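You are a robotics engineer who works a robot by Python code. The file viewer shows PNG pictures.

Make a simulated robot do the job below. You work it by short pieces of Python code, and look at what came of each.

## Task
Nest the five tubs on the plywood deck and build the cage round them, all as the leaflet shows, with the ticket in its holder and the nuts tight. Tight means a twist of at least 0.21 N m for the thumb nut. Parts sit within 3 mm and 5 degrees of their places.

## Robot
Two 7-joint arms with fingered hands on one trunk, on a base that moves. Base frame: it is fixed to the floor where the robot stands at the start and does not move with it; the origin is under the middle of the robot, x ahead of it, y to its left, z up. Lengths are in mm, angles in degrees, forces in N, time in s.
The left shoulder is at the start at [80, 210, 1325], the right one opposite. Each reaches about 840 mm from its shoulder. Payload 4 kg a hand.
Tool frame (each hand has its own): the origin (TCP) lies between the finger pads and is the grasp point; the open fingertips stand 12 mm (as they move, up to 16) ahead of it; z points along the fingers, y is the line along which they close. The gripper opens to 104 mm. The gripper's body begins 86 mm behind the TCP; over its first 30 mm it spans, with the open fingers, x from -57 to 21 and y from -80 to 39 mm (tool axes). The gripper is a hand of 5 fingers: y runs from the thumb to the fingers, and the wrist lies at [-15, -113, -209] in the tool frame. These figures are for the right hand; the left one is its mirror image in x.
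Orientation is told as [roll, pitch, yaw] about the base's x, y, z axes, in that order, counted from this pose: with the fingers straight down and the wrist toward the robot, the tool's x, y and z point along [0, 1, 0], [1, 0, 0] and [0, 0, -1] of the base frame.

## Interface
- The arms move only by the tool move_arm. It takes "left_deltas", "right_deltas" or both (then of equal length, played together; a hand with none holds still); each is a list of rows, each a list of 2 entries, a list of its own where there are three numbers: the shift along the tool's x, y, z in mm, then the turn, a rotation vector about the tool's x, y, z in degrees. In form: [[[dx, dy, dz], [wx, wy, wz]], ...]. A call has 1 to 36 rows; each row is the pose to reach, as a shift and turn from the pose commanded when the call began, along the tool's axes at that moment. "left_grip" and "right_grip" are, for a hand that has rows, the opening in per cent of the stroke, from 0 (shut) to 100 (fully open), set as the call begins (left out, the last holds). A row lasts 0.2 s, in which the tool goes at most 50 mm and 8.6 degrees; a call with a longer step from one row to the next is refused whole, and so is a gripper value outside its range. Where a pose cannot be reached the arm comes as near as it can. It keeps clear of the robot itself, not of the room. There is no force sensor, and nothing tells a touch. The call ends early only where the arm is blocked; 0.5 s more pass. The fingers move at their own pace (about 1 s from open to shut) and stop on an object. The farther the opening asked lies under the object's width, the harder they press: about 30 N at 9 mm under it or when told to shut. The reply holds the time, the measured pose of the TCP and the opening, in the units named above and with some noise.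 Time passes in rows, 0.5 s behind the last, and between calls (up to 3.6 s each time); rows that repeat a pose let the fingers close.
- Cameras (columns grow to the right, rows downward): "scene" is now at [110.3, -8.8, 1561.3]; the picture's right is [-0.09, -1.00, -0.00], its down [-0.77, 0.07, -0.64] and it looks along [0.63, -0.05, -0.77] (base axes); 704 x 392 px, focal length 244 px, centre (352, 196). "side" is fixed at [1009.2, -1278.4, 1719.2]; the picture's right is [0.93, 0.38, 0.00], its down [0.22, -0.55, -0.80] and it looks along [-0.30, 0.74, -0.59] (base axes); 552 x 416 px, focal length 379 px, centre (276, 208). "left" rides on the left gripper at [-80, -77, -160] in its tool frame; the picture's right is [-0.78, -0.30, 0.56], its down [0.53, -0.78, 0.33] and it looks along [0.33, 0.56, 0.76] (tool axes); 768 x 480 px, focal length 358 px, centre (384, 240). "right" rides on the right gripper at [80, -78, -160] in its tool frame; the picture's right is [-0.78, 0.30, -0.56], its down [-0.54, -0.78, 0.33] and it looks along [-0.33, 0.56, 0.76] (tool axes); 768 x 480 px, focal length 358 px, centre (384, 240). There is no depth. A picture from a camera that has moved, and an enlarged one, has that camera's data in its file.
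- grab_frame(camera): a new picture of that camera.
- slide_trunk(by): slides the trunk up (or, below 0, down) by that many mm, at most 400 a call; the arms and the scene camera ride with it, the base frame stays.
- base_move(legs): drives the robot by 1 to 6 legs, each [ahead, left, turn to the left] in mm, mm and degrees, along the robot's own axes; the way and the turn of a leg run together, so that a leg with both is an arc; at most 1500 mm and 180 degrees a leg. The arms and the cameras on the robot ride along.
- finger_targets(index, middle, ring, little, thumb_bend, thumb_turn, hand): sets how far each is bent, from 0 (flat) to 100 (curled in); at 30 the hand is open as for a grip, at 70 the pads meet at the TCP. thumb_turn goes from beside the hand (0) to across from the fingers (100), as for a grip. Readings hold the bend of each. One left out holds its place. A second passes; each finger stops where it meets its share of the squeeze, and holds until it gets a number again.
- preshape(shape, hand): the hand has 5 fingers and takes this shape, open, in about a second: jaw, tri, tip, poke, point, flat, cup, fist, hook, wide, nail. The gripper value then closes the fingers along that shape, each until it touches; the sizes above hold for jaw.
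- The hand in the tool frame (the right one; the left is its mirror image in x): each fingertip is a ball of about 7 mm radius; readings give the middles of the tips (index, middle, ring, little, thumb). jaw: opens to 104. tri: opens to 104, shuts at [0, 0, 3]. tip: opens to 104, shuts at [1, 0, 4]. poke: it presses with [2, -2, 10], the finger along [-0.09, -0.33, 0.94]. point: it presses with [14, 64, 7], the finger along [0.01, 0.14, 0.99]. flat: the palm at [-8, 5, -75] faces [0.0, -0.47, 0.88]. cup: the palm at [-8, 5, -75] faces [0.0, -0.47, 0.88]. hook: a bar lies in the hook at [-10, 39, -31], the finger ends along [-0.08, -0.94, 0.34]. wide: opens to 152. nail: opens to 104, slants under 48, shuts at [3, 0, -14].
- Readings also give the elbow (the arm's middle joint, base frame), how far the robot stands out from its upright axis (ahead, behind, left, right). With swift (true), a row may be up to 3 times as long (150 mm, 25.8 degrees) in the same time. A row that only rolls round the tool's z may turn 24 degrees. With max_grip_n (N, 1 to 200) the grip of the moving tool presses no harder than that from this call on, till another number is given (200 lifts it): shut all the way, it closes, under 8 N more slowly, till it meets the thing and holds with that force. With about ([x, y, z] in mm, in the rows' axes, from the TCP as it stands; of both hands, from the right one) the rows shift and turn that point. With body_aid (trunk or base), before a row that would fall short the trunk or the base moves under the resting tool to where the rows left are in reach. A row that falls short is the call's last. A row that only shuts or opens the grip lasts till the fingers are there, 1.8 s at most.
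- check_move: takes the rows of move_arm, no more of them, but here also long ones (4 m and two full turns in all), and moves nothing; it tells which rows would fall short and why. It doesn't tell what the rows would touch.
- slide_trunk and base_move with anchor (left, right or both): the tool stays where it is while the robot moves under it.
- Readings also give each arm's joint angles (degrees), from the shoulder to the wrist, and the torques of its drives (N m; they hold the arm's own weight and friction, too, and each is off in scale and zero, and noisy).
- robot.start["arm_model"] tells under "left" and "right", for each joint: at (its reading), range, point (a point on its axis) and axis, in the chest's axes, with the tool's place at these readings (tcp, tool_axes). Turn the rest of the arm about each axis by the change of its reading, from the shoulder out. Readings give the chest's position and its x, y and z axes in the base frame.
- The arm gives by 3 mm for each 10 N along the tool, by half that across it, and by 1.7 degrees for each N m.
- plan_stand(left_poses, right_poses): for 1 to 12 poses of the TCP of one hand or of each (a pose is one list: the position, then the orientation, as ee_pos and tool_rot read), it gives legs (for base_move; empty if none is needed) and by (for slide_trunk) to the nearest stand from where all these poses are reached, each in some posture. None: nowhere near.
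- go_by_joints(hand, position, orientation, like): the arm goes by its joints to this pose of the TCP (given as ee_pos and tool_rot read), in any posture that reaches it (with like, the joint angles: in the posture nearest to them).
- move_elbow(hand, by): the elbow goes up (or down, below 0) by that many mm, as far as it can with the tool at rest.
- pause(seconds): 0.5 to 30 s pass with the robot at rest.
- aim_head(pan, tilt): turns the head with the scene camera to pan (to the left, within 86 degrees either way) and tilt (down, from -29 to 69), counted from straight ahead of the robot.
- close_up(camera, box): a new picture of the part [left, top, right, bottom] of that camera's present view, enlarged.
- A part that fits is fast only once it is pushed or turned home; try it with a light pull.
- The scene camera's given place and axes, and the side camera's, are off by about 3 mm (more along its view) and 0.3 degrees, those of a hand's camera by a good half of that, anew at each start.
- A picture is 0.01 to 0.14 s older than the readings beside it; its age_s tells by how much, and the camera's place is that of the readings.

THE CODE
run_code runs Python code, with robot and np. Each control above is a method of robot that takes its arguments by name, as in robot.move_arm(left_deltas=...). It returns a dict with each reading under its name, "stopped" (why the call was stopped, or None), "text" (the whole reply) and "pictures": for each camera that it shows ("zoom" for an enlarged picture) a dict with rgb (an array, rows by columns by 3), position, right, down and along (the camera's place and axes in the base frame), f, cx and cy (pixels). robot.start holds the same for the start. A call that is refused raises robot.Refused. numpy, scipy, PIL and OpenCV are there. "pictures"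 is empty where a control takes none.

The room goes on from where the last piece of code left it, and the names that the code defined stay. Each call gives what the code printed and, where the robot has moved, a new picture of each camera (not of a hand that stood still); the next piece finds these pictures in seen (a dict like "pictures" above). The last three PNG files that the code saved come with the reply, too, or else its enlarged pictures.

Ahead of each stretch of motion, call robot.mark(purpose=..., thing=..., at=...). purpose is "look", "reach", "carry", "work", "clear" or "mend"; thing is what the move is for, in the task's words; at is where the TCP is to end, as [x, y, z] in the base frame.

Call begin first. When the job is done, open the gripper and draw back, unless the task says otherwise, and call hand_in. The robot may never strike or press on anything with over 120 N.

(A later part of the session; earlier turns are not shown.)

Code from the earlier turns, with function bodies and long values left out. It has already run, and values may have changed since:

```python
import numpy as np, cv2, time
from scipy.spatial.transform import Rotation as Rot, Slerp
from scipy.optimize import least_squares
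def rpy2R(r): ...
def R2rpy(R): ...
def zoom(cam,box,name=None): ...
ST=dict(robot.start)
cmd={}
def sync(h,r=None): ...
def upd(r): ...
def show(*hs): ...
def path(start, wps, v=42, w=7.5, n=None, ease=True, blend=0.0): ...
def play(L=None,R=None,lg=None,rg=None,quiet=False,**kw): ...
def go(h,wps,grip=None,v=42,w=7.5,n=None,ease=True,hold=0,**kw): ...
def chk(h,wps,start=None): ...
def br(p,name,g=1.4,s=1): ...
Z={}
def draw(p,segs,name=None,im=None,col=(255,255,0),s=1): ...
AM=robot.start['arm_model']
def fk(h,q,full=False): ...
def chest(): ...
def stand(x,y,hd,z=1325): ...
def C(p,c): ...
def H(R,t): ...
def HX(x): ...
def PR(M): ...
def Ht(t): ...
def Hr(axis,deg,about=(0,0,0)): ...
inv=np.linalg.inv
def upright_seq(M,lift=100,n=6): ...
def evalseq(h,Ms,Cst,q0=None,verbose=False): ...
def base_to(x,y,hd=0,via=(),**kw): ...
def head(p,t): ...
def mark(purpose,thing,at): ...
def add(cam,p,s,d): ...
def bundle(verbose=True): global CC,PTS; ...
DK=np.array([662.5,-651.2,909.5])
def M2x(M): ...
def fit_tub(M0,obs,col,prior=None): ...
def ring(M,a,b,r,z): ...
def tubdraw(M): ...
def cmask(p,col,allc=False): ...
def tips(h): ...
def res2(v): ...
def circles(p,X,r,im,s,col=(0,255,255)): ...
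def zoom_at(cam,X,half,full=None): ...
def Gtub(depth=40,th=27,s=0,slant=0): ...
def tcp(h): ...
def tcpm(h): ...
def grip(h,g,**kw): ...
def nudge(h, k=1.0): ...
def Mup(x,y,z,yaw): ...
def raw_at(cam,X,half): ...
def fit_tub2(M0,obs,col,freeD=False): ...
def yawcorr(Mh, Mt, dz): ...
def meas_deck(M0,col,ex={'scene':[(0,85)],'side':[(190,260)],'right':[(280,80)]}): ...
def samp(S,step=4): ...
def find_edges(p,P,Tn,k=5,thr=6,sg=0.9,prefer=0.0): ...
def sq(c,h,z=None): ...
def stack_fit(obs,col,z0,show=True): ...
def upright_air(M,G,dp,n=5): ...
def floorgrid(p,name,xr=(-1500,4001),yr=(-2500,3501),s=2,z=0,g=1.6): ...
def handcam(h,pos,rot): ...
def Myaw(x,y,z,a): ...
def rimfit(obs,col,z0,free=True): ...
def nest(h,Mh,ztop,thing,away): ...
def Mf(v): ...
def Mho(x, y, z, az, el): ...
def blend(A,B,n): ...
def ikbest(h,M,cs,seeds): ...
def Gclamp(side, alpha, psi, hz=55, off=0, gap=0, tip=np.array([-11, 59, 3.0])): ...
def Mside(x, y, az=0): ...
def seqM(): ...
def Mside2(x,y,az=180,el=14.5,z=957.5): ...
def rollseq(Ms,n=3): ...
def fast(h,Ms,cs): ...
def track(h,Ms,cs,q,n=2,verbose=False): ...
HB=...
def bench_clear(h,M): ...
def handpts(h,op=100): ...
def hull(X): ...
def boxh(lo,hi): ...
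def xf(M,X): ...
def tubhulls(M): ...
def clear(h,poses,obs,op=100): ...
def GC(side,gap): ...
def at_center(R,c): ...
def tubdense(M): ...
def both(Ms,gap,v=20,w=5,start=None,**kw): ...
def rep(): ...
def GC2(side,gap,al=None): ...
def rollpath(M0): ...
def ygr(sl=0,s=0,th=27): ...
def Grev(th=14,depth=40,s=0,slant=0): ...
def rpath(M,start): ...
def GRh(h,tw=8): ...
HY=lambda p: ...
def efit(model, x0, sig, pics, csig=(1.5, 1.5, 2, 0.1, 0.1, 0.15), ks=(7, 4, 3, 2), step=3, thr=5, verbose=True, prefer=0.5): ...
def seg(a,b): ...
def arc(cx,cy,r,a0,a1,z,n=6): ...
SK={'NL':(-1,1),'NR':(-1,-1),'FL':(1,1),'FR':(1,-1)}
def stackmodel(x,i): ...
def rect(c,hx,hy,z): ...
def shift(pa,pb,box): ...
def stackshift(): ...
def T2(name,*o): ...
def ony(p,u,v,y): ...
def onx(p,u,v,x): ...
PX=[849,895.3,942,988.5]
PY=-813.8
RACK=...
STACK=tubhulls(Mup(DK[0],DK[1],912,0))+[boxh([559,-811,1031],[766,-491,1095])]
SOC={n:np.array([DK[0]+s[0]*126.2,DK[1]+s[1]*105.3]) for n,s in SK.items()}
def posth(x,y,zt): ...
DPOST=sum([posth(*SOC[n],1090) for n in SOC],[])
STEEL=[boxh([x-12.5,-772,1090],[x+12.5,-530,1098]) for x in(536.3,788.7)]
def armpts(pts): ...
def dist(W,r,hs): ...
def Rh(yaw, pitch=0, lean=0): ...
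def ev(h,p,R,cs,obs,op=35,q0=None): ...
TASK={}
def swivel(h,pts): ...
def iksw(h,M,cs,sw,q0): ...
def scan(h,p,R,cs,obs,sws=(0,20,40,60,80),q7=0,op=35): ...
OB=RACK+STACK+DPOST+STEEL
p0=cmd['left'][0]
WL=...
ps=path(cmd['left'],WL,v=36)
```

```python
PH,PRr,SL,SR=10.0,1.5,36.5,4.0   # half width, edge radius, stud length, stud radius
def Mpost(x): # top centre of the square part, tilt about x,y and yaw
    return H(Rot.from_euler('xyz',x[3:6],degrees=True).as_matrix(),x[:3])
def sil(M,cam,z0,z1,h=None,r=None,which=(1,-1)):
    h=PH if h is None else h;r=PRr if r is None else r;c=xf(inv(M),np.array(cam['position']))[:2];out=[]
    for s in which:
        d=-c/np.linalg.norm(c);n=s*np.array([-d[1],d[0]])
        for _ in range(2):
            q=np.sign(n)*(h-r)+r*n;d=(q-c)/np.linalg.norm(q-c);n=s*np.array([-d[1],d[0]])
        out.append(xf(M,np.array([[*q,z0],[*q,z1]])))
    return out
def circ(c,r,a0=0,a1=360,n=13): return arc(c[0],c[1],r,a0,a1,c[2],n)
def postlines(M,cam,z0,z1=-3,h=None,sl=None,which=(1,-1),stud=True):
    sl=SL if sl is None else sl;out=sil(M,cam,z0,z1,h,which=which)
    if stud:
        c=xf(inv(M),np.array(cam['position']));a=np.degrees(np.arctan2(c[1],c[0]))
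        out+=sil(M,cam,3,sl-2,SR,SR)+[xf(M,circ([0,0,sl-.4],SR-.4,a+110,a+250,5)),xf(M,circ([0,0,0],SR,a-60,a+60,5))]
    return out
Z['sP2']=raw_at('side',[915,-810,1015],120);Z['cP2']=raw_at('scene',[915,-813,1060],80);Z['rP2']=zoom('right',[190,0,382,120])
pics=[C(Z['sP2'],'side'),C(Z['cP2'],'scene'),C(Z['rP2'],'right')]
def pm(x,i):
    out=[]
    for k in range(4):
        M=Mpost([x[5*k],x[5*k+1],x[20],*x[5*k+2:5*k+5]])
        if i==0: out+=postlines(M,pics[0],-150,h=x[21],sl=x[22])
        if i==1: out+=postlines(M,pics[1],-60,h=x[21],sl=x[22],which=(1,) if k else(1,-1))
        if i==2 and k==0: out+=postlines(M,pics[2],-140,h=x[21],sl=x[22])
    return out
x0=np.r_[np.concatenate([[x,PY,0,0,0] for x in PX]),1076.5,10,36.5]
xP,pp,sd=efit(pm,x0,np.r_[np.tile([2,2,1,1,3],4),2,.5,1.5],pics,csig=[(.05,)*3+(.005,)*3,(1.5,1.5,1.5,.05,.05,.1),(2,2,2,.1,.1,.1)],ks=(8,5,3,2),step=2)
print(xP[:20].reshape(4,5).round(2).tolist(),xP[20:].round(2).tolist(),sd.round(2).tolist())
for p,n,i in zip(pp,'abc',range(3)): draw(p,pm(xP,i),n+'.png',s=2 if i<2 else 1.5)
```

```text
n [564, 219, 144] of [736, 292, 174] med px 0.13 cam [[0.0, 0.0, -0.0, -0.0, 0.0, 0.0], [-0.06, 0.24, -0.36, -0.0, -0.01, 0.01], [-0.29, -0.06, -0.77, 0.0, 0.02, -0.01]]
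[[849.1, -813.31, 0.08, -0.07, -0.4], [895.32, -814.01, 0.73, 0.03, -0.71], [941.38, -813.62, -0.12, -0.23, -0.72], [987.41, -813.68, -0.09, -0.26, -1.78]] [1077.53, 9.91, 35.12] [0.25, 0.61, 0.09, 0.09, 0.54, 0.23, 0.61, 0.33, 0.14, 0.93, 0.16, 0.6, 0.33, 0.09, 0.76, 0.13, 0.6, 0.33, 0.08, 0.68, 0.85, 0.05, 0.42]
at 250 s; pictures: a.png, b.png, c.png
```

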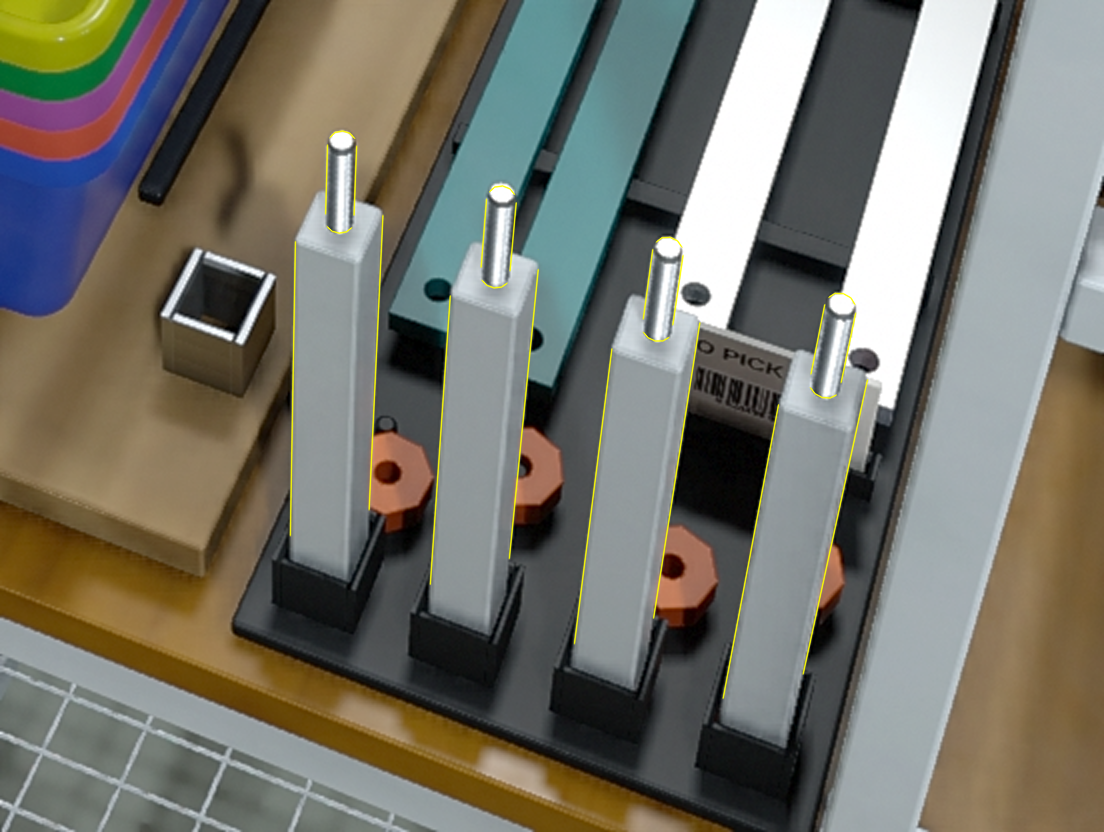

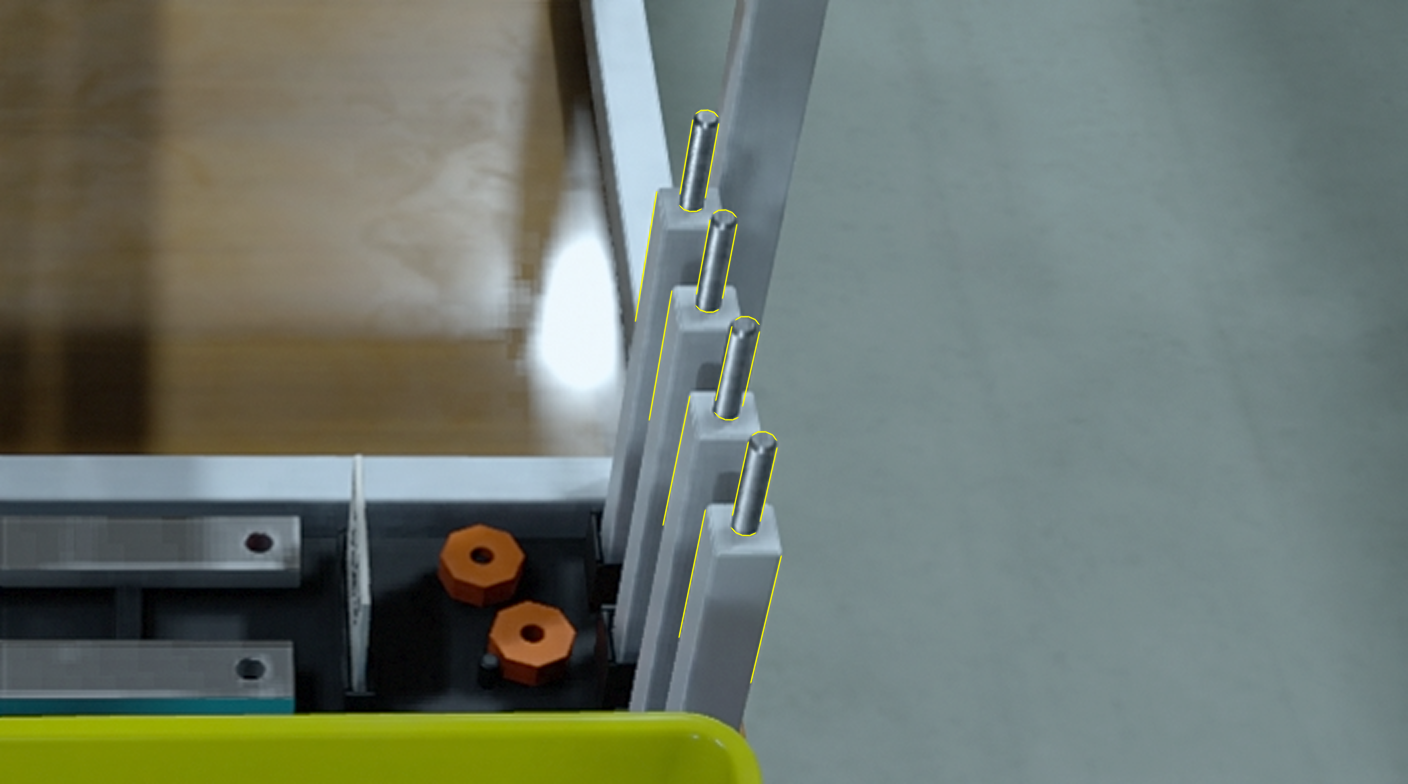

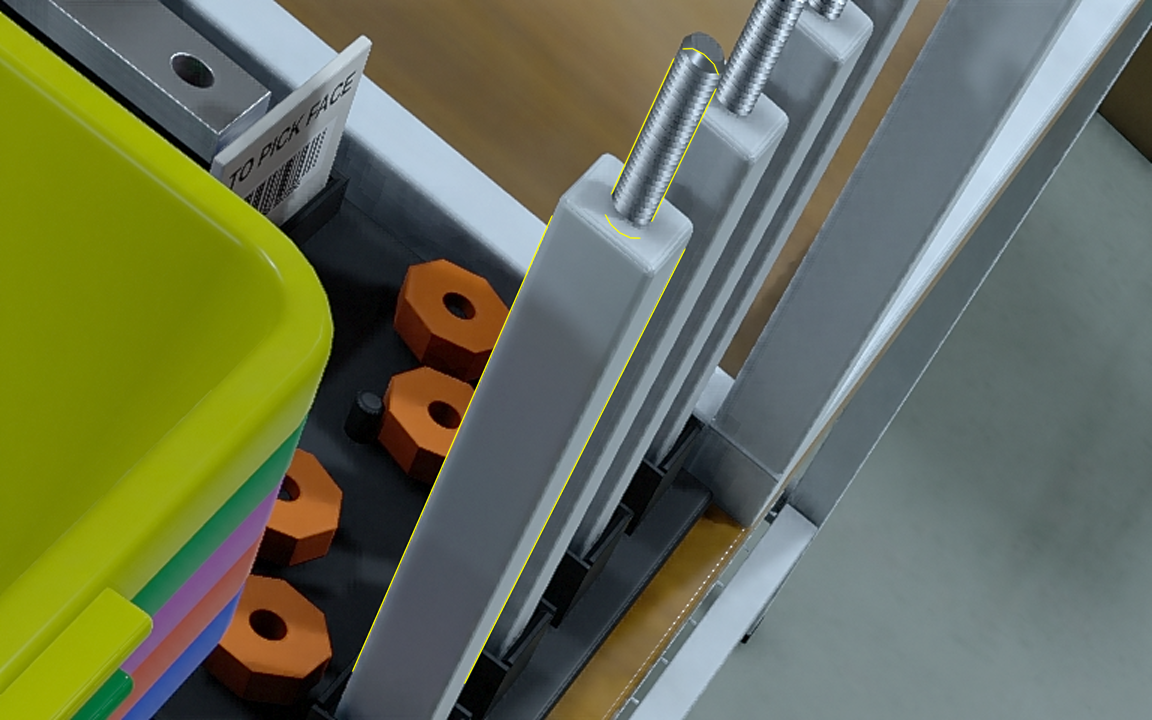

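```python
PP=[np.array([xP[5*k],xP[5*k+1],1077.5]) for k in range(4)]
def handpts_tri(op):
    u=op/100.;mix=lambda a,b:np.array(a,float)*(1-u)+np.array(b,float)*u;P=[]
    def sg(a,b,r,n=3):
        for t in np.linspace(0,1,n): P.append((np.array(a)*(1-t)+np.array(b)*t,r))
    for x,dy in((8.7,0),(-8.7,2)):
        pip=mix([x,27+dy,-38],[x,55+dy,-45]);dip=mix([x,16,-12],[x,61,-15]);tip=mix([x,7,4],[x,59,3])
        sg([x,28,-84],pip,10);sg(pip,dip,8);sg(dip,tip,7,2)
    sg([-27,28,-82],[-28,22,-41],9);sg([-28,22,-41],[-26,-2,-36],8);sg([-26,-2,-36],[-25,-8,-51],7,2)
    sg([-45,17,-80],[-42,14,-47],9);sg([-42,14,-47],[-38,-5,-43],7.5)
    ip=mix([0,-18,-19],[0,-50,-21]);mc=mix([0,-24,-52],[0,-40,-52])
    sg([5,-22,-90],mc,15);sg(mc,ip,10);sg(ip,mix([0,-8,3],[0,-60,2]),8,2)
    for x in(5,-15,-40): sg([x,20,-88],[x*.6-6,-35,-120],17)
    P+=[(np.array(p,float),r) for p,r in HB[3:7]]+[(np.array([45,-88,-172.]),12)]
    return np.array([p for p,r in P]),np.array([r for p,r in P])
def cl3(poses,hs,op,h='right'):
    X,r=handpts_tri(op);X=X*[1 if h=='right' else -1,1,1];return [round(float(dist(X@R.T+p,r,hs))) for p,R in poses]
def Tpost(P,lean,d=11):
    R=Rh(-90,0,lean);return H(R,P-[0,0,d]-R@[0,0,3.3])
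T1=Tpost(PP[0],18);pre=T1@Ht([0,0,-36]);pre[0,3]-=3
print(PR(T1)[0],R2rpy(T1[:3,:3]))
sl_=Slerp([0,1],Rot.from_matrix([cmd['right'][1],T1[:3,:3]]))
W=[([700,-880,1180],sl_(.55).as_matrix()),(pre[:3,3]+[-28,-6,42],sl_(.97).as_matrix()),PR(pre)]
ps=path(cmd['right'],W)
TP=[posth(p[0],p[1],1077.5) for p in PP]
print(cl3(ps,STACK,44),cl3(ps+[PR(T1)],sum(TP,[]),44))
Tin=Tpost(np.r_[SOC['NR'],1090],18)
r=chk('right',W+[PR(T1),PR(Ht([0,0,50])@T1),(np.array([700,-870,1122]),None),(np.array([540,-850,1122]),None),PR(Ht([0,0,38])@Tin),PR(Tin)])
if 'every row' in r['text']:
    mark('reach','post',T1[:3,3]);play(R=ps,rg=44);print(ST['right_fingertips'])
    Z['a_s']=raw_at('side',PP[0]+[0,0,15],60);Z['a_c']=raw_at('scene',PP[0]+[0,0,15],60);Z['a_r']=raw_at('right',PP[0],60)
    def ball(p,t,r=7): a=np.linspace(0,6.3,20);return t+r*np.c_[np.cos(a),np.sin(a)]@np.array([p['right'],p['down']])
    for k,c,n in(('a_s','side','a'),('a_c','scene','b'),('a_r','right','c')):
        p=C(Z[k],c);draw(p,[ball(p,t) for t in tips('right')[[0,1,4]]]+sum([postlines(Mpost([*P,0,0,0]),p,-60,sl=35.1) for P in PP[:2]],[]),n+'.png',s=1.5)
```

```text
[ 848.1 -813.3 1069.6] [ 18.   0. -90.]
[128, 116, 103, 88, 80, 77, 74, 70, 64, 58, 52, 46, 39, 37, 27] [217, 199, 181, 163, 146, 131, 114, 99, 87, 71, 55, 39, 25, 16, 13, 8]
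right hand would fall short: row 7 (row 7: joint 6 at its end (1 is at the shoulder); short by 5.0 mm and 0.0 degrees; another posture of the arm reaches the last pose; with body_aid the robot looks for a place from which the rows are in reach)
right fingertips at the last pose, as now bent (base frame): [[544.0, -814.0, 1081.0], [528.0, -814.0, 1074.0], [495.0, -747.0, 1122.0], [483.0, -745.0, 1124.0], [536.0, -697.0, 1079.0]]
at 250 s; pictures: scene, side
```

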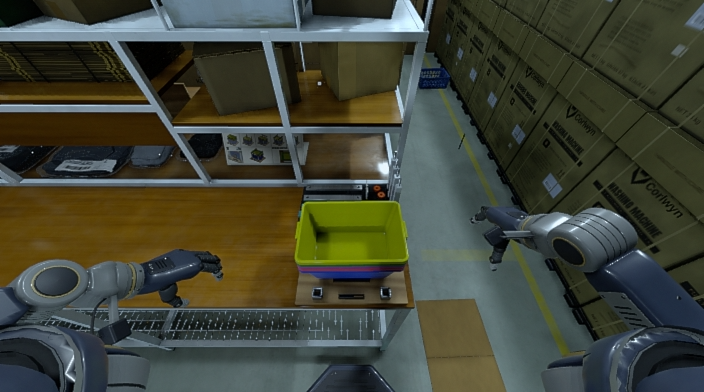

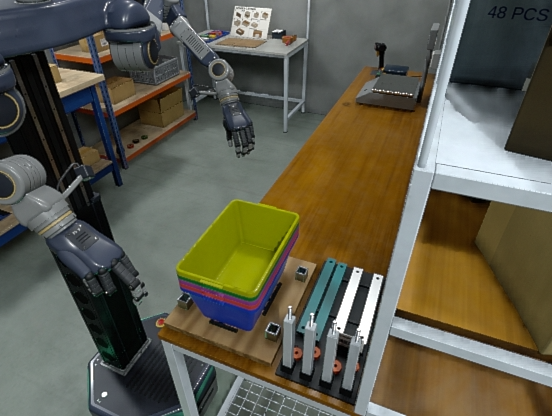

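```python
cs=chest()
for nm,p,R in(('pick',T1[:3,3],T1[:3,:3]),('via',[540,-850,1122],T1[:3,:3]),('NR',Tin[:3,3]+[0,0,35],T1[:3,:3]),('NL',[536,-546,1118],T1[:3,:3]),('FR',[789,-756,1118],T1[:3,:3])):
    print(nm,scan('right',p,R,cs,RACK+STACK,sws=(20,40,60,80,100,120),q7=120))
for st in((195,-545,15,1400),(100,-545,15,1400),(60,-600,0,1457),(210,-520,0,1400)):
    cs=stand(*st);print(st)
    for nm,p,l in(('p1',PP[0],0),('p2',PP[1],5),('p3',PP[2],12),('p4',PP[3],27),('NR',[536,-756,1128],18),('NL',[536,-546,1128],27),('FR',[789,-756,1128],10),('FL',[789,-546,1128],5)):
        T_=Tpost(np.array(p,float),l);print('  ',nm,scan('right',T_[:3,3],T_[:3,:3],cs,RACK+STACK,sws=(20,40,60,80,100),q7=120))
```

```text
pick 20:22/116 40:22/116 60:22/116 80:22/116 100:22/116 120:22/116 hand 15 q7 122
via 20:-10/124 40:-15/120 60:-12/140 80:-7/169 100:4/169 120:12/169 hand 51 q7 120
NR 20:-19/114 40:-21/87 60:-16/115 80:-5/164 100:7/164 120:16/164 hand 46 q7 134
NL 20:-16/112 40:-15/103 60:-11/147 80:-3/165 100:4/165 120:4/165 hand 47 q7 155
FR 20:12/99 40:10/123 60:12/159 80:16/165 100:20/165 120:16/165 hand 31 q7 122
(195, -545, 15, 1400)
   p1 20:9/46 40:8/72 60:10/110 80:14/127 100:21/127 hand 29 q7 92
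   p2 20:18/70 40:17/91 60:19/100 80:22/100 100:27/100 hand 27 q7 96
   p3 20:26/79 40:26/79 60:26/79 80:26/79 100:26/79 hand 6 q7 102
   p4 20:26/84 40:26/84 60:26/84 80:26/84 100:26/84 hand 12 q7 114
   NR 20:-22/105 40:-28/92 60:-24/75 80:-12/156 100:2/167 hand 49 q7 114
   NL 20:-56/55 40:-70/8 60:-71/72 80:-72/151 100:-69/152 hand 45 q7 148
   FR 20:-4/9 40:-6/45 60:-3/100 80:3/168 100:13/176 hand 40 q7 97
   FL 20:-9/70 40:-9/95 60:-6/134 80:-1/180 100:6/180 hand 44 q7 118
(100, -545, 15, 1400)
   p1 20:-- 40:-- 60:-- 80:-- 100:-- hand 29 q7 99
   p2 20:-- 40:-- 60:-- 80:-- 100:-- hand 27 q7 103
   p3 20:-- 40:-- 60:-- 80:-- 100:-- hand 6 q7 108
   p4 20:-- 40:-- 60:-- 80:-- 100:-- hand 12 q7 120
   NR 20:-18/117 40:-19/116 60:-16/113 80:-13/155 100:-22/167 hand 49 q7 104
   NL 20:-24/111 40:-28/68 60:-24/78 80:-14/152 100:0/152 hand 45 q7 136
   FR 20:8/63 40:7/89 60:9/129 80:13/176 100:20/176 hand 40 q7 100
   FL 20:-- 40:-- 60:-- 80:-- 100:-- hand 44 q7 121
(60, -600, 0, 1457)
   p1 20:-- 40:-- 60:-- 80:-- 100:-- hand 29 q7 108
   p2 20:-- 40:-- 60:-- 80:-- 100:-- hand 27 q7 112
   p3 20:-- 40:-- 60:-- 80:-- 100:-- hand 6 q7 117
   p4 20:-- 40:-- 60:-- 80:-- 100:-- hand 12 q7 130
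   NR 20:-5/129 40:-8/130 60:-5/143 80:1/167 100:-4/167 hand 49 q7 118
   NL 20:-4/135 40:-6/138 60:-4/141 80:-6/152 100:-2/152 hand 45 q7 146
   FR 20:-- 40:-- 60:-- 80:-- 100:-- hand 40 q7 117
   FL 20:-- 40:-- 60:-- 80:-- 100:-- hand 44 q7 126
(210, -520, 0, 1400)
   p1 20:15/80 40:15/98 60:16/127 80:19/127 100:24/127 hand 29 q7 94
   p2 20:16/100 40:16/100 60:16/100 80:16/100 100:16/100 hand 27 q7 99
   p3 20:-- 40:-- 60:-- 80:-- 100:-- hand 6 q7 108
   p4 20:-- 40:-- 60:-- 80:-- 100:-- hand 12 q7 120
   NR 20:-20/108 40:-25/100 60:-22/72 80:-11/155 100:3/167 hand 49 q7 109
   NL 20:-43/82 40:-58/17 60:-62/74 80:-62/151 100:-58/152 hand 45 q7 142
   FR 20:0/26 40:-2/59 60:0/110 80:6/172 100:16/176 hand 40 q7 98
   FL 20:-2/100 40:-2/120 60:0/150 80:3/180 100:9/180 hand 44 q7 118
at 250 s; pictures: none, as the robot has not moved
```

```python
def TpostC(P,lean,d=11):
    R=Rh(90,0,-lean);return H(R,np.array(P,float)-[0,0,d]-R@[0,0,3.3])
print(TpostC(PP[0],10)[:3,:3]@[-15,-113,-209])
for st in((200,-680,5,1440),(205,-700,8,1457),(215,-680,0,1420),(175,-651,0,1400)):
    cs=stand(*st);print(st)
    for nm,p,l in(('p1',PP[0],10),('p2',PP[1],10),('via',[530,-860,1128],10),('NR',[536,-756,1128],10),('NR0',[536,-756,1090],10),('via2',[490,-650,1135],10),('NL',[536,-546,1128],10)):
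        T_=TpostC(p,l);print('  ',nm,scan('right',T_[:3,3],T_[:3,:3],cs,RACK+STACK,sws=(20,40,60,80,100),q7=-70))
for st in((205,-520,5,1420),(200,-540,12,1440)):
    cs=stand(*st);print(st)
    for nm,p,l in(('p3',PP[2],22),('p4',PP[3],30),('FR',[789,-756,1128],22),('FR',[789,-756,1128],30),('FL',[789,-546,1128],22),('FL',[789,-546,1128],30)):
        T_=Tpost(np.array(p,float),l);print('  ',nm,l,scan('right',T_[:3,3],T_[:3,:3],cs,RACK+STACK,sws=(20,40,60,80,100),q7=120))
print(cl3([PR(TpostC(PP[0],l)) for l in(6,8,10,12,14,16)],TP[1],22),cl3([PR(TpostC(PP[0],l)) for l in(6,8,10,12,14,16)],TP[0][1:],22))
```

```text
[ -21.5 -113.   208.4]
(200, -680, 5, 1440)
   p1 20:33/98 40:35/117 60:35/131 80:35/131 100:29/131 hand 45 q7 -94
   p2 20:0/88 40:0/88 60:0/88 80:0/88 100:0/88 hand 74 q7 -109
   via 20:1/126 40:2/146 60:5/171 80:11/181 100:18/181 hand 54 q7 -78
   NR 20:19/108 40:22/126 60:22/157 80:22/181 100:22/181 hand 50 q7 -59
   NR0 20:3/103 40:17/106 60:26/134 80:26/143 100:21/143 hand 17 q7 -65
   via2 20:19/109 40:19/97 60:19/144 80:19/188 100:19/188 hand 62 q7 -33
   NL 20:32/75 40:40/57 60:40/109 80:40/181 100:35/181 hand 50 q7 -27
(205, -700, 8, 1457)
   p1 20:34/98 40:40/118 60:40/131 80:40/131 100:31/131 hand 45 q7 -92
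   p2 20:13/88 40:13/88 60:13/88 80:13/88 100:13/88 hand 74 q7 -102
   via 20:9/132 40:22/148 60:14/174 80:-1/181 100:-17/181 hand 54 q7 -80
   NR 20:4/114 40:18/134 60:21/164 80:21/181 100:21/181 hand 50 q7 -59
   NR0 20:-9/110 40:11/114 60:24/141 80:24/143 100:17/143 hand 17 q7 -64
   via2 20:20/118 40:20/108 60:20/154 80:20/188 100:20/188 hand 62 q7 -30
   NL 20:35/76 40:42/64 60:42/120 80:42/181 100:33/181 hand 50 q7 -25
(215, -680, 0, 1420)
   p1 20:31/84 40:37/109 60:37/131 80:37/131 100:30/131 hand 45 q7 -91
   p2 20:4/88 40:4/88 60:4/88 80:4/88 100:4/88 hand 74 q7 -104
   via 20:4/121 40:13/151 60:14/170 80:18/181 100:23/181 hand 54 q7 -73
   NR 20:16/98 40:21/117 60:21/150 80:21/181 100:21/181 hand 50 q7 -54
   NR0 20:21/95 40:24/108 60:24/132 80:24/143 100:24/143 hand 17 q7 -60
   via2 20:19/99 40:19/93 60:19/133 80:19/185 100:19/188 hand 62 q7 -30
   NL 20:28/68 40:38/51 60:41/96 80:41/175 100:36/181 hand 50 q7 -26
(175, -651, 0, 1400)
   p1 20:13/125 40:13/131 60:13/131 80:13/131 100:13/131 hand 45 q7 -102
   p2 20:-- 40:-- 60:-- 80:-- 100:-- hand 74 q7 -107
   via 20:0/118 40:16/146 60:21/167 80:22/181 100:26/181 hand 54 q7 -72
   NR 20:10/98 40:26/110 60:27/144 80:27/181 100:27/181 hand 50 q7 -57
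   NR0 20:16/88 40:30/103 60:30/122 80:30/143 100:30/143 hand 17 q7 -63
   via2 20:17/110 40:22/98 60:22/123 80:22/183 100:22/188 hand 62 q7 -36
   NL 20:24/72 40:35/46 60:42/85 80:42/165 100:33/181 hand 50 q7 -31
(205, -520, 5, 1420)
   p3 22 20:28/94 40:28/110 60:28/110 80:28/110 100:28/110 hand 33 q7 111
   p4 30 20:9/93 40:9/93 60:9/93 80:9/93 100:9/93 hand 12 q7 121
   FR 22 20:7/37 40:4/47 60:5/102 80:11/161 100:14/161 hand 29 q7 106
   FR 30 20:13/44 40:8/35 60:8/92 80:13/146 100:5/146 hand 22 q7 112
   FL 22 20:0/54 40:-1/82 60:0/125 80:4/161 100:6/161 hand 29 q7 128
   FL 30 20:3/37 40:0/67 60:0/113 80:5/146 100:-2/146 hand 22 q7 132
(200, -540, 12, 1440)
   p3 22 20:34/92 40:34/110 60:34/110 80:34/110 100:34/110 hand 33 q7 112
   p4 30 20:19/93 40:19/93 60:19/93 80:19/93 100:19/93 hand 12 q7 121
   FR 22 20:7/38 40:4/56 60:5/112 80:11/161 100:10/161 hand 29 q7 109
   FR 30 20:13/47 40:8/46 60:8/103 80:12/146 100:1/146 hand 22 q7 115
   FL 22 20:0/62 40:-2/90 60:0/134 80:4/161 100:2/161 hand 29 q7 131
   FL 30 20:2/47 40:0/77 60:0/123 80:1/146 100:-6/146 hand 22 q7 136
[0, 2, 2, 3, 5, 7] [7, 6, 4, 3, 4, 2]
at 250 s; pictures: none, as the robot has not moved
```

```python
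st=(203,-705,12,1425);cs=stand(*st)
for nm,p,l in(('p1',PP[0],10),('p2',PP[1],10),('p3',PP[2],22),('p4',PP[3],34),('via',[530,-860,1128],10),('NR',[536,-756,1128],10),('NR0',[536,-756,1090],10),('via2',[490,-650,1135],10),('NL',[536,-546,1128],10),('FL',[789,-546,1128],22),('FL0',[789,-546,1090],22),('FR',[789,-756,1128],34),('FR0',[789,-756,1090],34)):
    T_=TpostC(p,l);print('  ',nm,scan('right',T_[:3,3],T_[:3,:3],cs,RACK+STACK,sws=(40,60,80,100),q7=-70))
mark('reach','post',TpostC(PP[0],10)[:3,3])
base_to(203,-705,12)
r=upd(robot.slide_trunk(by=1425-ST['chest position'][2]));sync('left');sync('right');show('left','right');print(ST['chest position'])
```

```text
p1 40:37/118 60:45/131 80:48/131 100:33/131 hand 45 q7 -83
   p2 40:28/88 60:28/88 80:28/88 100:28/88 hand 74 q7 -93
   p3 40:25/86 60:25/86 80:25/86 100:25/86 hand 37 q7 -103
   p4 40:17/80 60:17/80 80:17/80 100:17/80 hand 18 q7 -117
   via 40:-10/149 60:-5/171 80:0/181 100:8/181 hand 54 q7 -68
   NR 40:16/120 60:16/152 80:16/181 100:16/181 hand 50 q7 -43
   NR0 40:8/112 60:19/135 80:20/143 100:20/143 hand 17 q7 -49
   via2 40:15/97 60:15/136 80:15/179 100:15/188 hand 62 q7 -10
   NL 40:37/53 60:37/98 80:37/177 100:36/181 hand 50 q7 -7
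   FL 40:52/77 60:61/125 80:50/172 100:39/172 hand 48 q7 -46
   FL0 40:57/65 60:63/111 80:54/134 100:39/134 hand 10 q7 -48
   FR 40:52/110 60:48/139 80:48/154 100:36/154 hand 44 q7 -70
   FR0 40:50/93 60:47/116 80:45/116 100:32/116 hand 6 q7 -74
[[np.float64(22.9), np.float64(-56.2), 12.2]] -> [202.3, -703.3, 12.0] stopped None
left pos [422.5, -317.9, 1118.3] rot [-0.1, 0.0, -27.8] w 60.0 | cmd [ 422.5 -317.9 1118.3] [ -0.1   0.  -27.8] q [106.2, 101.7, -124.3, 119.6, 123.0, -26.3, -59.7] elbow [81.9, -232.8, 1500.6]
right pos [645.4, -921.5, 1166.9] rot [0.2, 0.1, 12.1] w 97.4 | cmd [ 645.4 -921.5 1166.9] [ 0.2  0.1 12.1] q [96.9, 64.6, -92.4, 127.4, 50.5, -70.6, 29.4] elbow [325.7, -1163.6, 1299.8]
[202.1, -703.5, 1428.4]
at 253 s; pictures: scene, right, left, side
```

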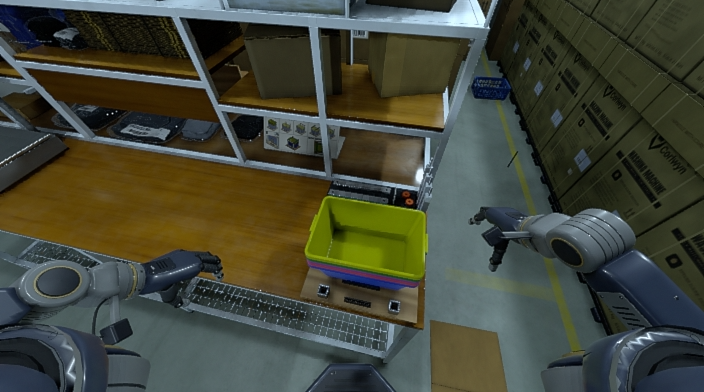

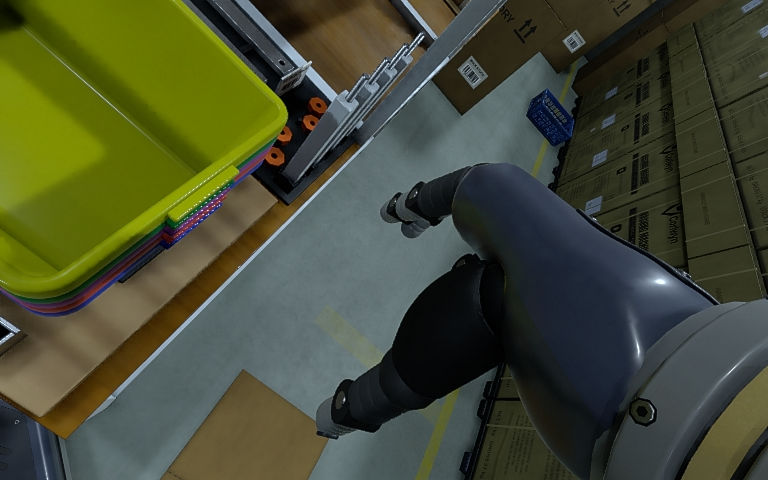

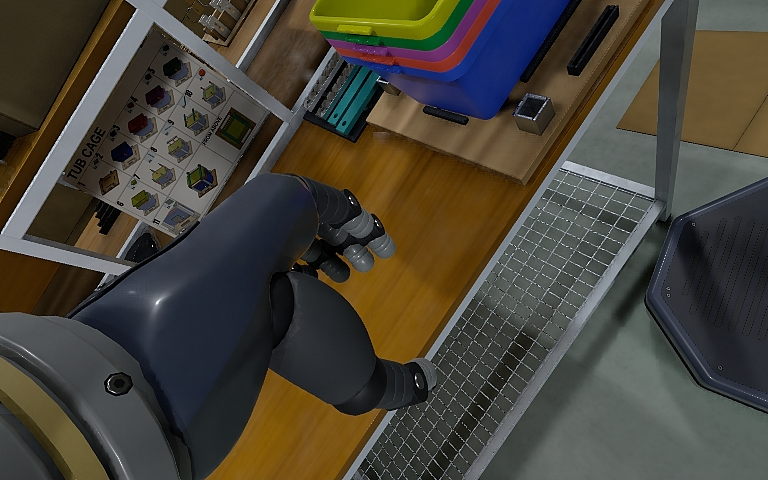

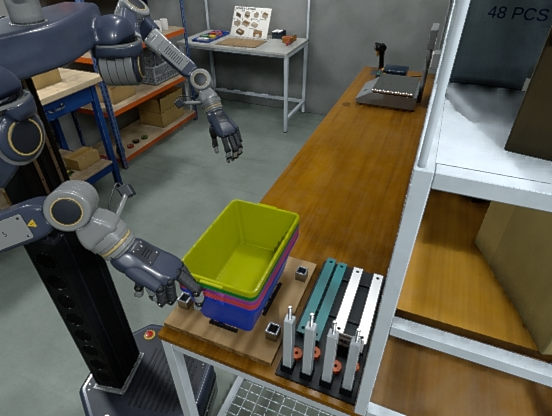

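```python
def ball(p,t,r=7): a=np.linspace(0,6.3,20);return t+r*np.c_[np.cos(a),np.sin(a)]@np.array([p['right'],p['down']])
T1=TpostC(PP[0],10);pre=Ht([-1,0,30])@T1
sl_=Slerp([0,1],Rot.from_matrix([cmd['right'][1],T1[:3,:3]]))
W=[([770,-860,1165],sl_(.7).as_matrix()),(pre[:3,3]+[-10,-2,42],T1[:3,:3]),PR(pre)]
ps=path(cmd['right'],W,v=36)
print(cl3(ps,STACK,44),cl3(ps+[PR(T1)],sum(TP,[]),44))
Tin=TpostC(np.r_[SOC['NR'],1090],10)
r=chk('right',W+[PR(T1),PR(Ht([0,0,55])@T1),(np.array([760,-845,1126]),None),(np.array([580,-840,1126]),None),(np.array([536,-800,1126]),None),PR(Ht([0,0,38])@Tin),PR(Tin)])
def look3(P,extra=None,half=60,tp=(0,1,4)):
    o={}
    for c,n in(('side','a'),('scene','b'),('right','c')):
        o[c]=p=C(raw_at(c,P,half),c);draw(p,[ball(p,t) for t in tips('right')[list(tp)]]+(extra(p) if extra else []),n+'.png',s=1.5)
    return o
if 'every row' in r['text']:
    play(R=ps,rg=44);print(ST['right_fingertips'])
    A=look3(PP[0]+[0,0,20],lambda p:sum([postlines(Mpost([*P,0,0,0]),p,-60,sl=35.1) for P in PP[:2]],[]))
```

```text
[79, 71, 61, 61, 60, 60, 60, 59, 51, 44, 52, 53, 55] [132, 121, 108, 95, 83, 72, 59, 47, 34, 27, 16, 18, 13, 2]
every row is in reach
right fingertips at the last pose, as now bent (base frame): [[527.0, -700.0, 1077.0], [545.0, -698.0, 1079.0], [551.0, -765.0, 1140.0], [560.0, -766.0, 1149.0], [536.0, -817.0, 1080.0]]
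right pos [845.7, -813.6, 1100.2] rot [-10.2, 0.1, 89.9] w 44.8 | cmd [ 847.5 -813.3 1099.7] [-10.   0.  90.] q [43.8, 68.6, -77.2, 55.3, 98.4, -67.5, -79.2] elbow [548.2, -1056.0, 1310.1]
[[9.3, 30.2, 4.4], [-8.6, 30.2, 3.5], [-24.8, -7.2, -56.5], [-35.1, -8.0, -62.0], [-1.6, -29.9, 2.0]]
at 259 s; pictures: scene, right, side, a.png, b.png, c.png
```

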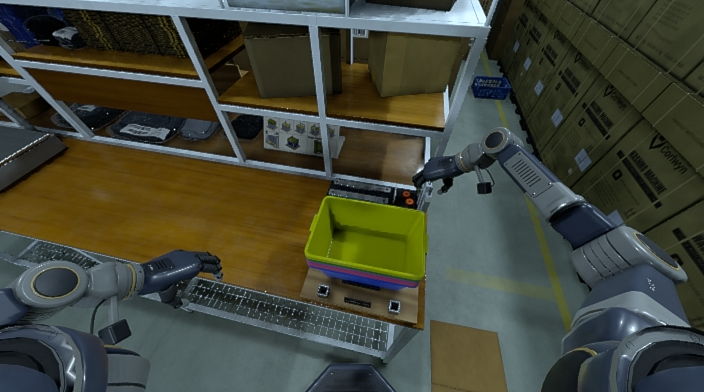

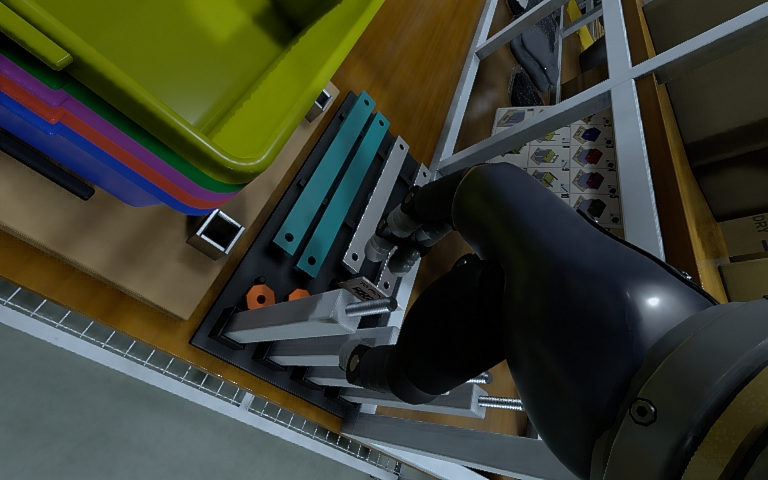

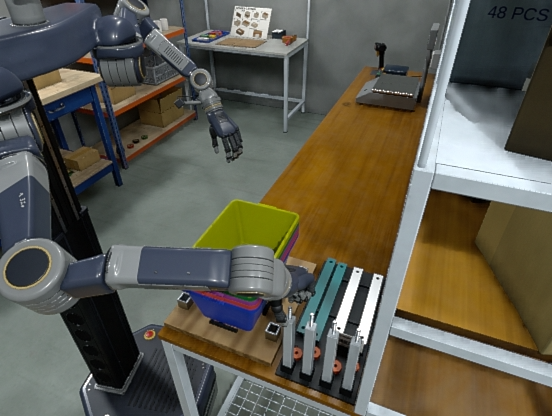

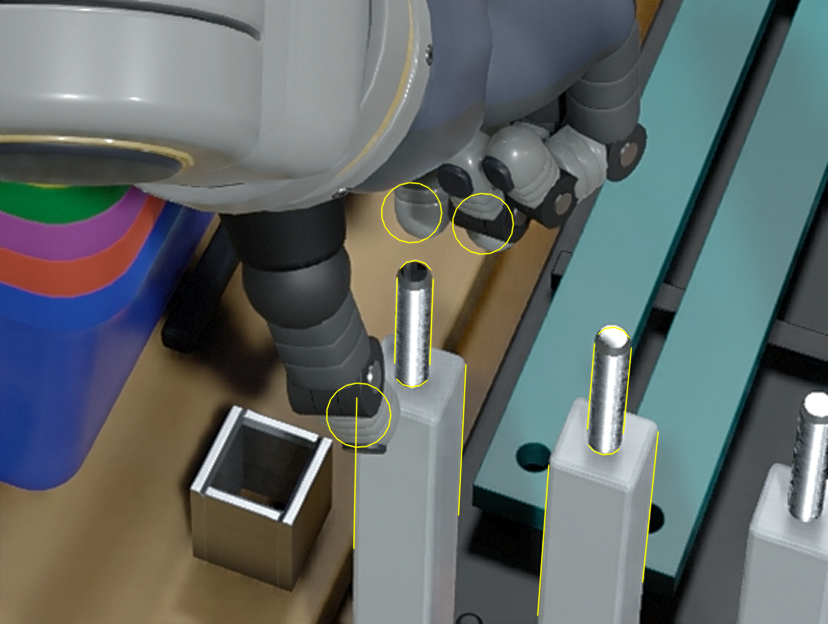

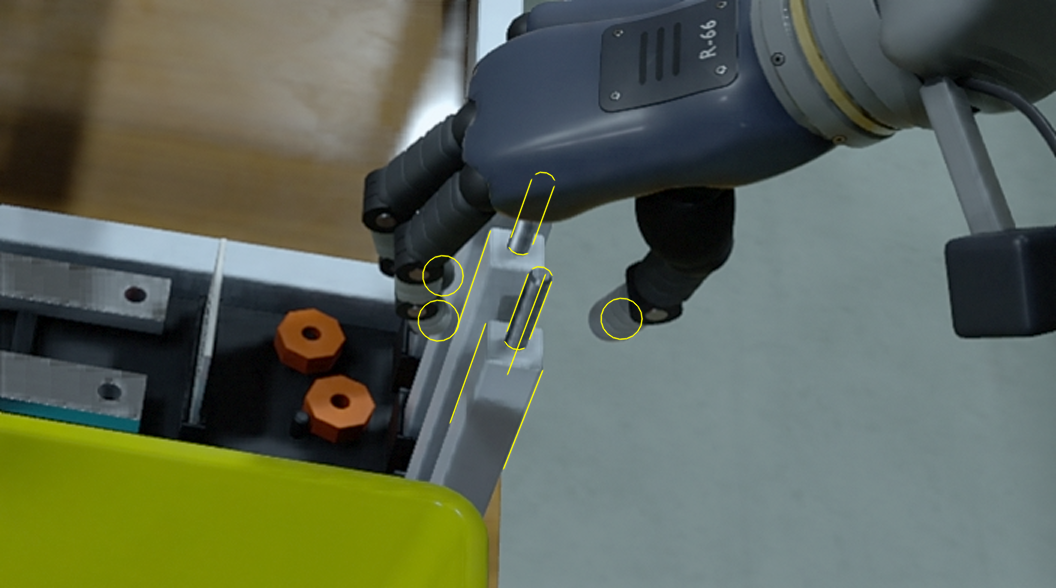

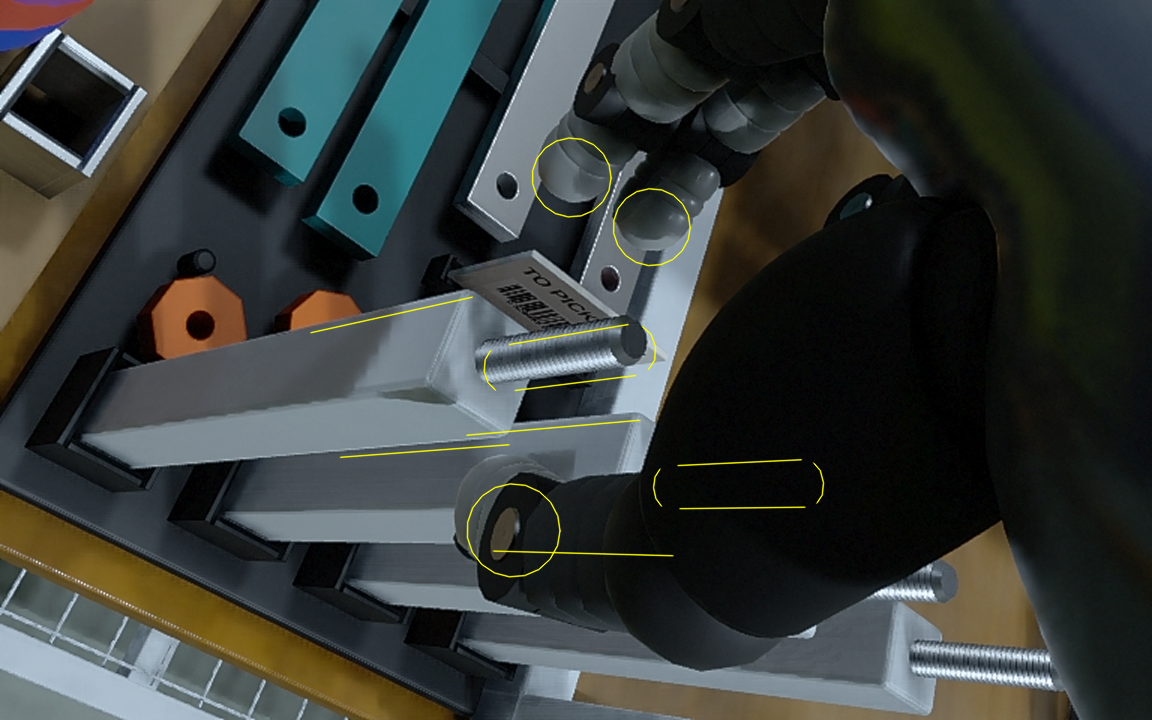

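```python
go('right',[PR(Ht([0,0.6,0])@T1)],v=14)
grip('right',0);print(ST['right_bend'],ST['right_fingertips'])
A=look3(PP[0]+[0,0,10],lambda p:sum([postlines(Mpost([*P,0,0,0]),p,-60,sl=35.1) for P in PP[:2]],[]))
```

```text
right pos [847.4, -813.1, 1068.7] rot [-10.2, 0.2, 89.9] w 44.8 | cmd [ 848.5 -812.7 1069.7] [-10.   0.  90.] q [42.6, 66.3, -78.2, 51.9, 98.7, -65.1, -82.5] elbow [550.7, -1050.6, 1299.8]
right pos [847.5, -812.7, 1069.0] rot [-10.2, 0.1, 89.9] w 16.3 | cmd [ 848.5 -812.7 1069.7] [-10.   0.  90.] q [42.5, 66.3, -78.2, 51.9, 98.7, -65.1, -82.5] elbow [550.7, -1050.6, 1299.8]
[66.0, 66.0, 95.0, 96.0, 61.0, 100.0] [[8.9, 11.6, 4.1], [-8.2, 12.3, 3.6], [-24.8, -7.2, -56.5], [-35.1, -8.0, -62.0], [-0.2, -20.2, 3.5]]
at 262 s; pictures: scene, right, side, a.png, b.png, c.png
```

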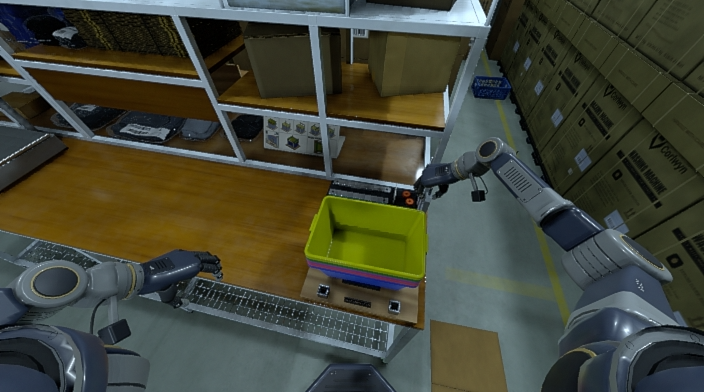

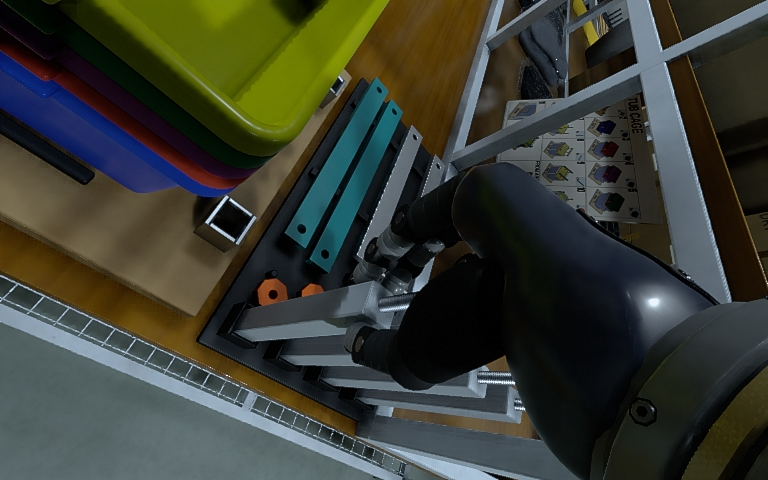

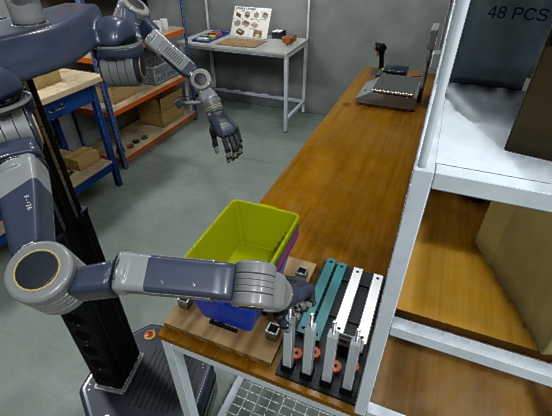

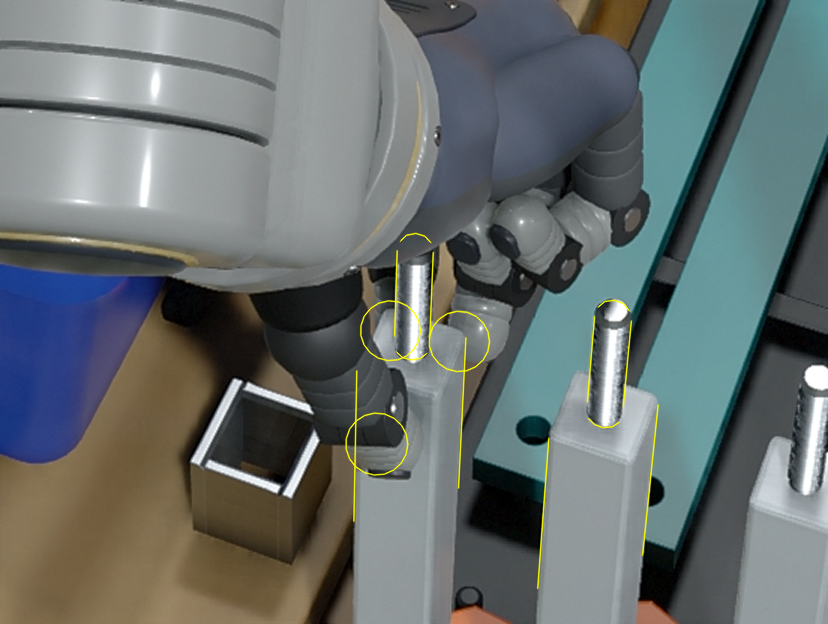

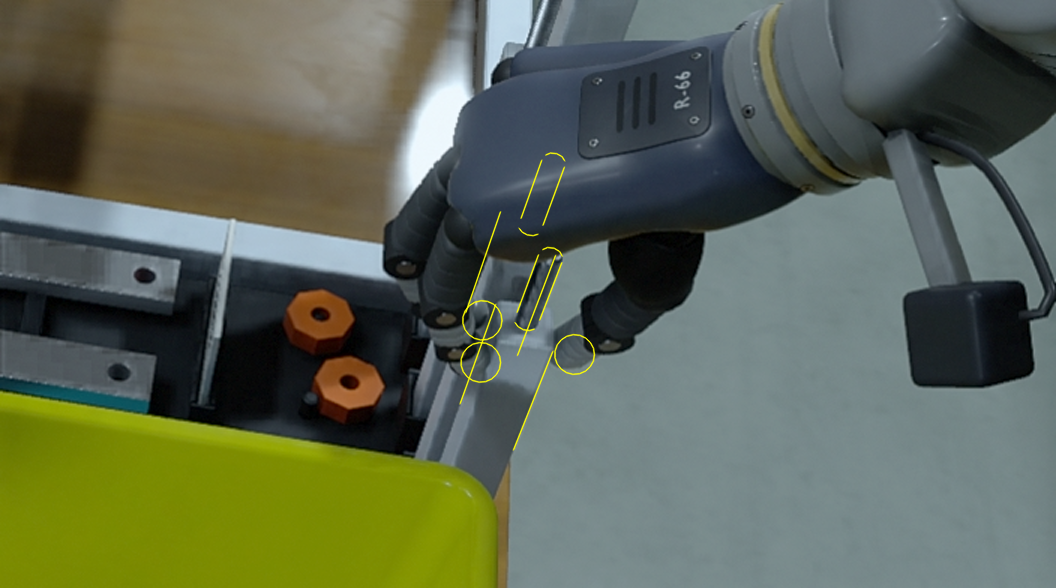

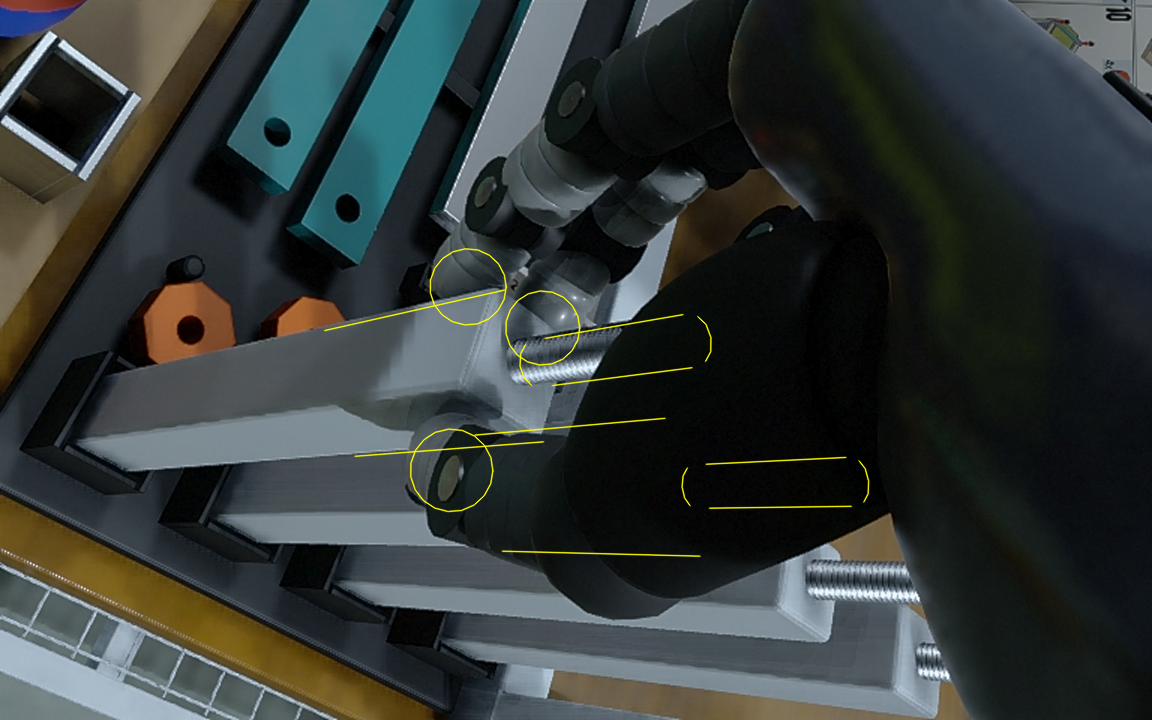

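```python
MP0=Mpost([*PP[0],0,0,0]);Gp=inv(MP0)@Ht([0,-0.4,0])@tcp('right')
def atpost(x,y,z): return PR(Mpost([x,y,z,0,0,0])@Gp)
zt=1077.5+55
mark('carry','post',atpost(*SOC['NR'],1090)[0])
a=path(cmd['right'],[(cmd['right'][0]+[0,0,32],None)],n=3,ease=False)
b=path(a[-1],[atpost(843,-818,zt-4),atpost(790,-838,zt+2),atpost(575,-838,zt+2),atpost(545,-825,zt+1),atpost(534,-795,zt),atpost(*SOC['NR'],zt-2)],v=30)
play(R=a+b);print(ST['right_fingertips'])
S=np.r_[SOC['NR'],945]
def socklines(n,z=940.0): return [sq([*SOC[n],z],14.3),sq([*SOC[n],z],11)]
def lookp(n,cams=('side','scene','right'),half=40,ext=None,s=1.5):
    o={};S=np.r_[SOC[n],948]
    for c,nm in zip(cams,'abc'):
        o[c]=p=C(raw_at(c,S,half),c);M=tcp('right')@inv(Gp)
        draw(p,socklines(n)+sil(M,p,-181,-120)+[xf(M,sq([0,0,-181.5],10))],nm+'.png',s=s)
    return o
A=lookp('NR')
```

```text
right pos [535.8, -757.2, 1121.9] rot [-10.0, -0.1, 89.9] w 11.2 | cmd [ 535.7 -756.3 1122.7] [-10.   0.  90.] q [83.5, 55.1, -106.1, 130.8, 64.6, -64.9, -33.9] elbow [381.9, -1132.0, 1259.2]
[[9.2, 10.6, 3.0], [-11.3, 9.3, 4.5], [-24.5, -4.4, -65.8], [-37.2, -5.1, -70.9], [0.8, -16.7, 3.7]]
at 266 s; pictures: scene, right, side, a.png, b.png, c.png
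```

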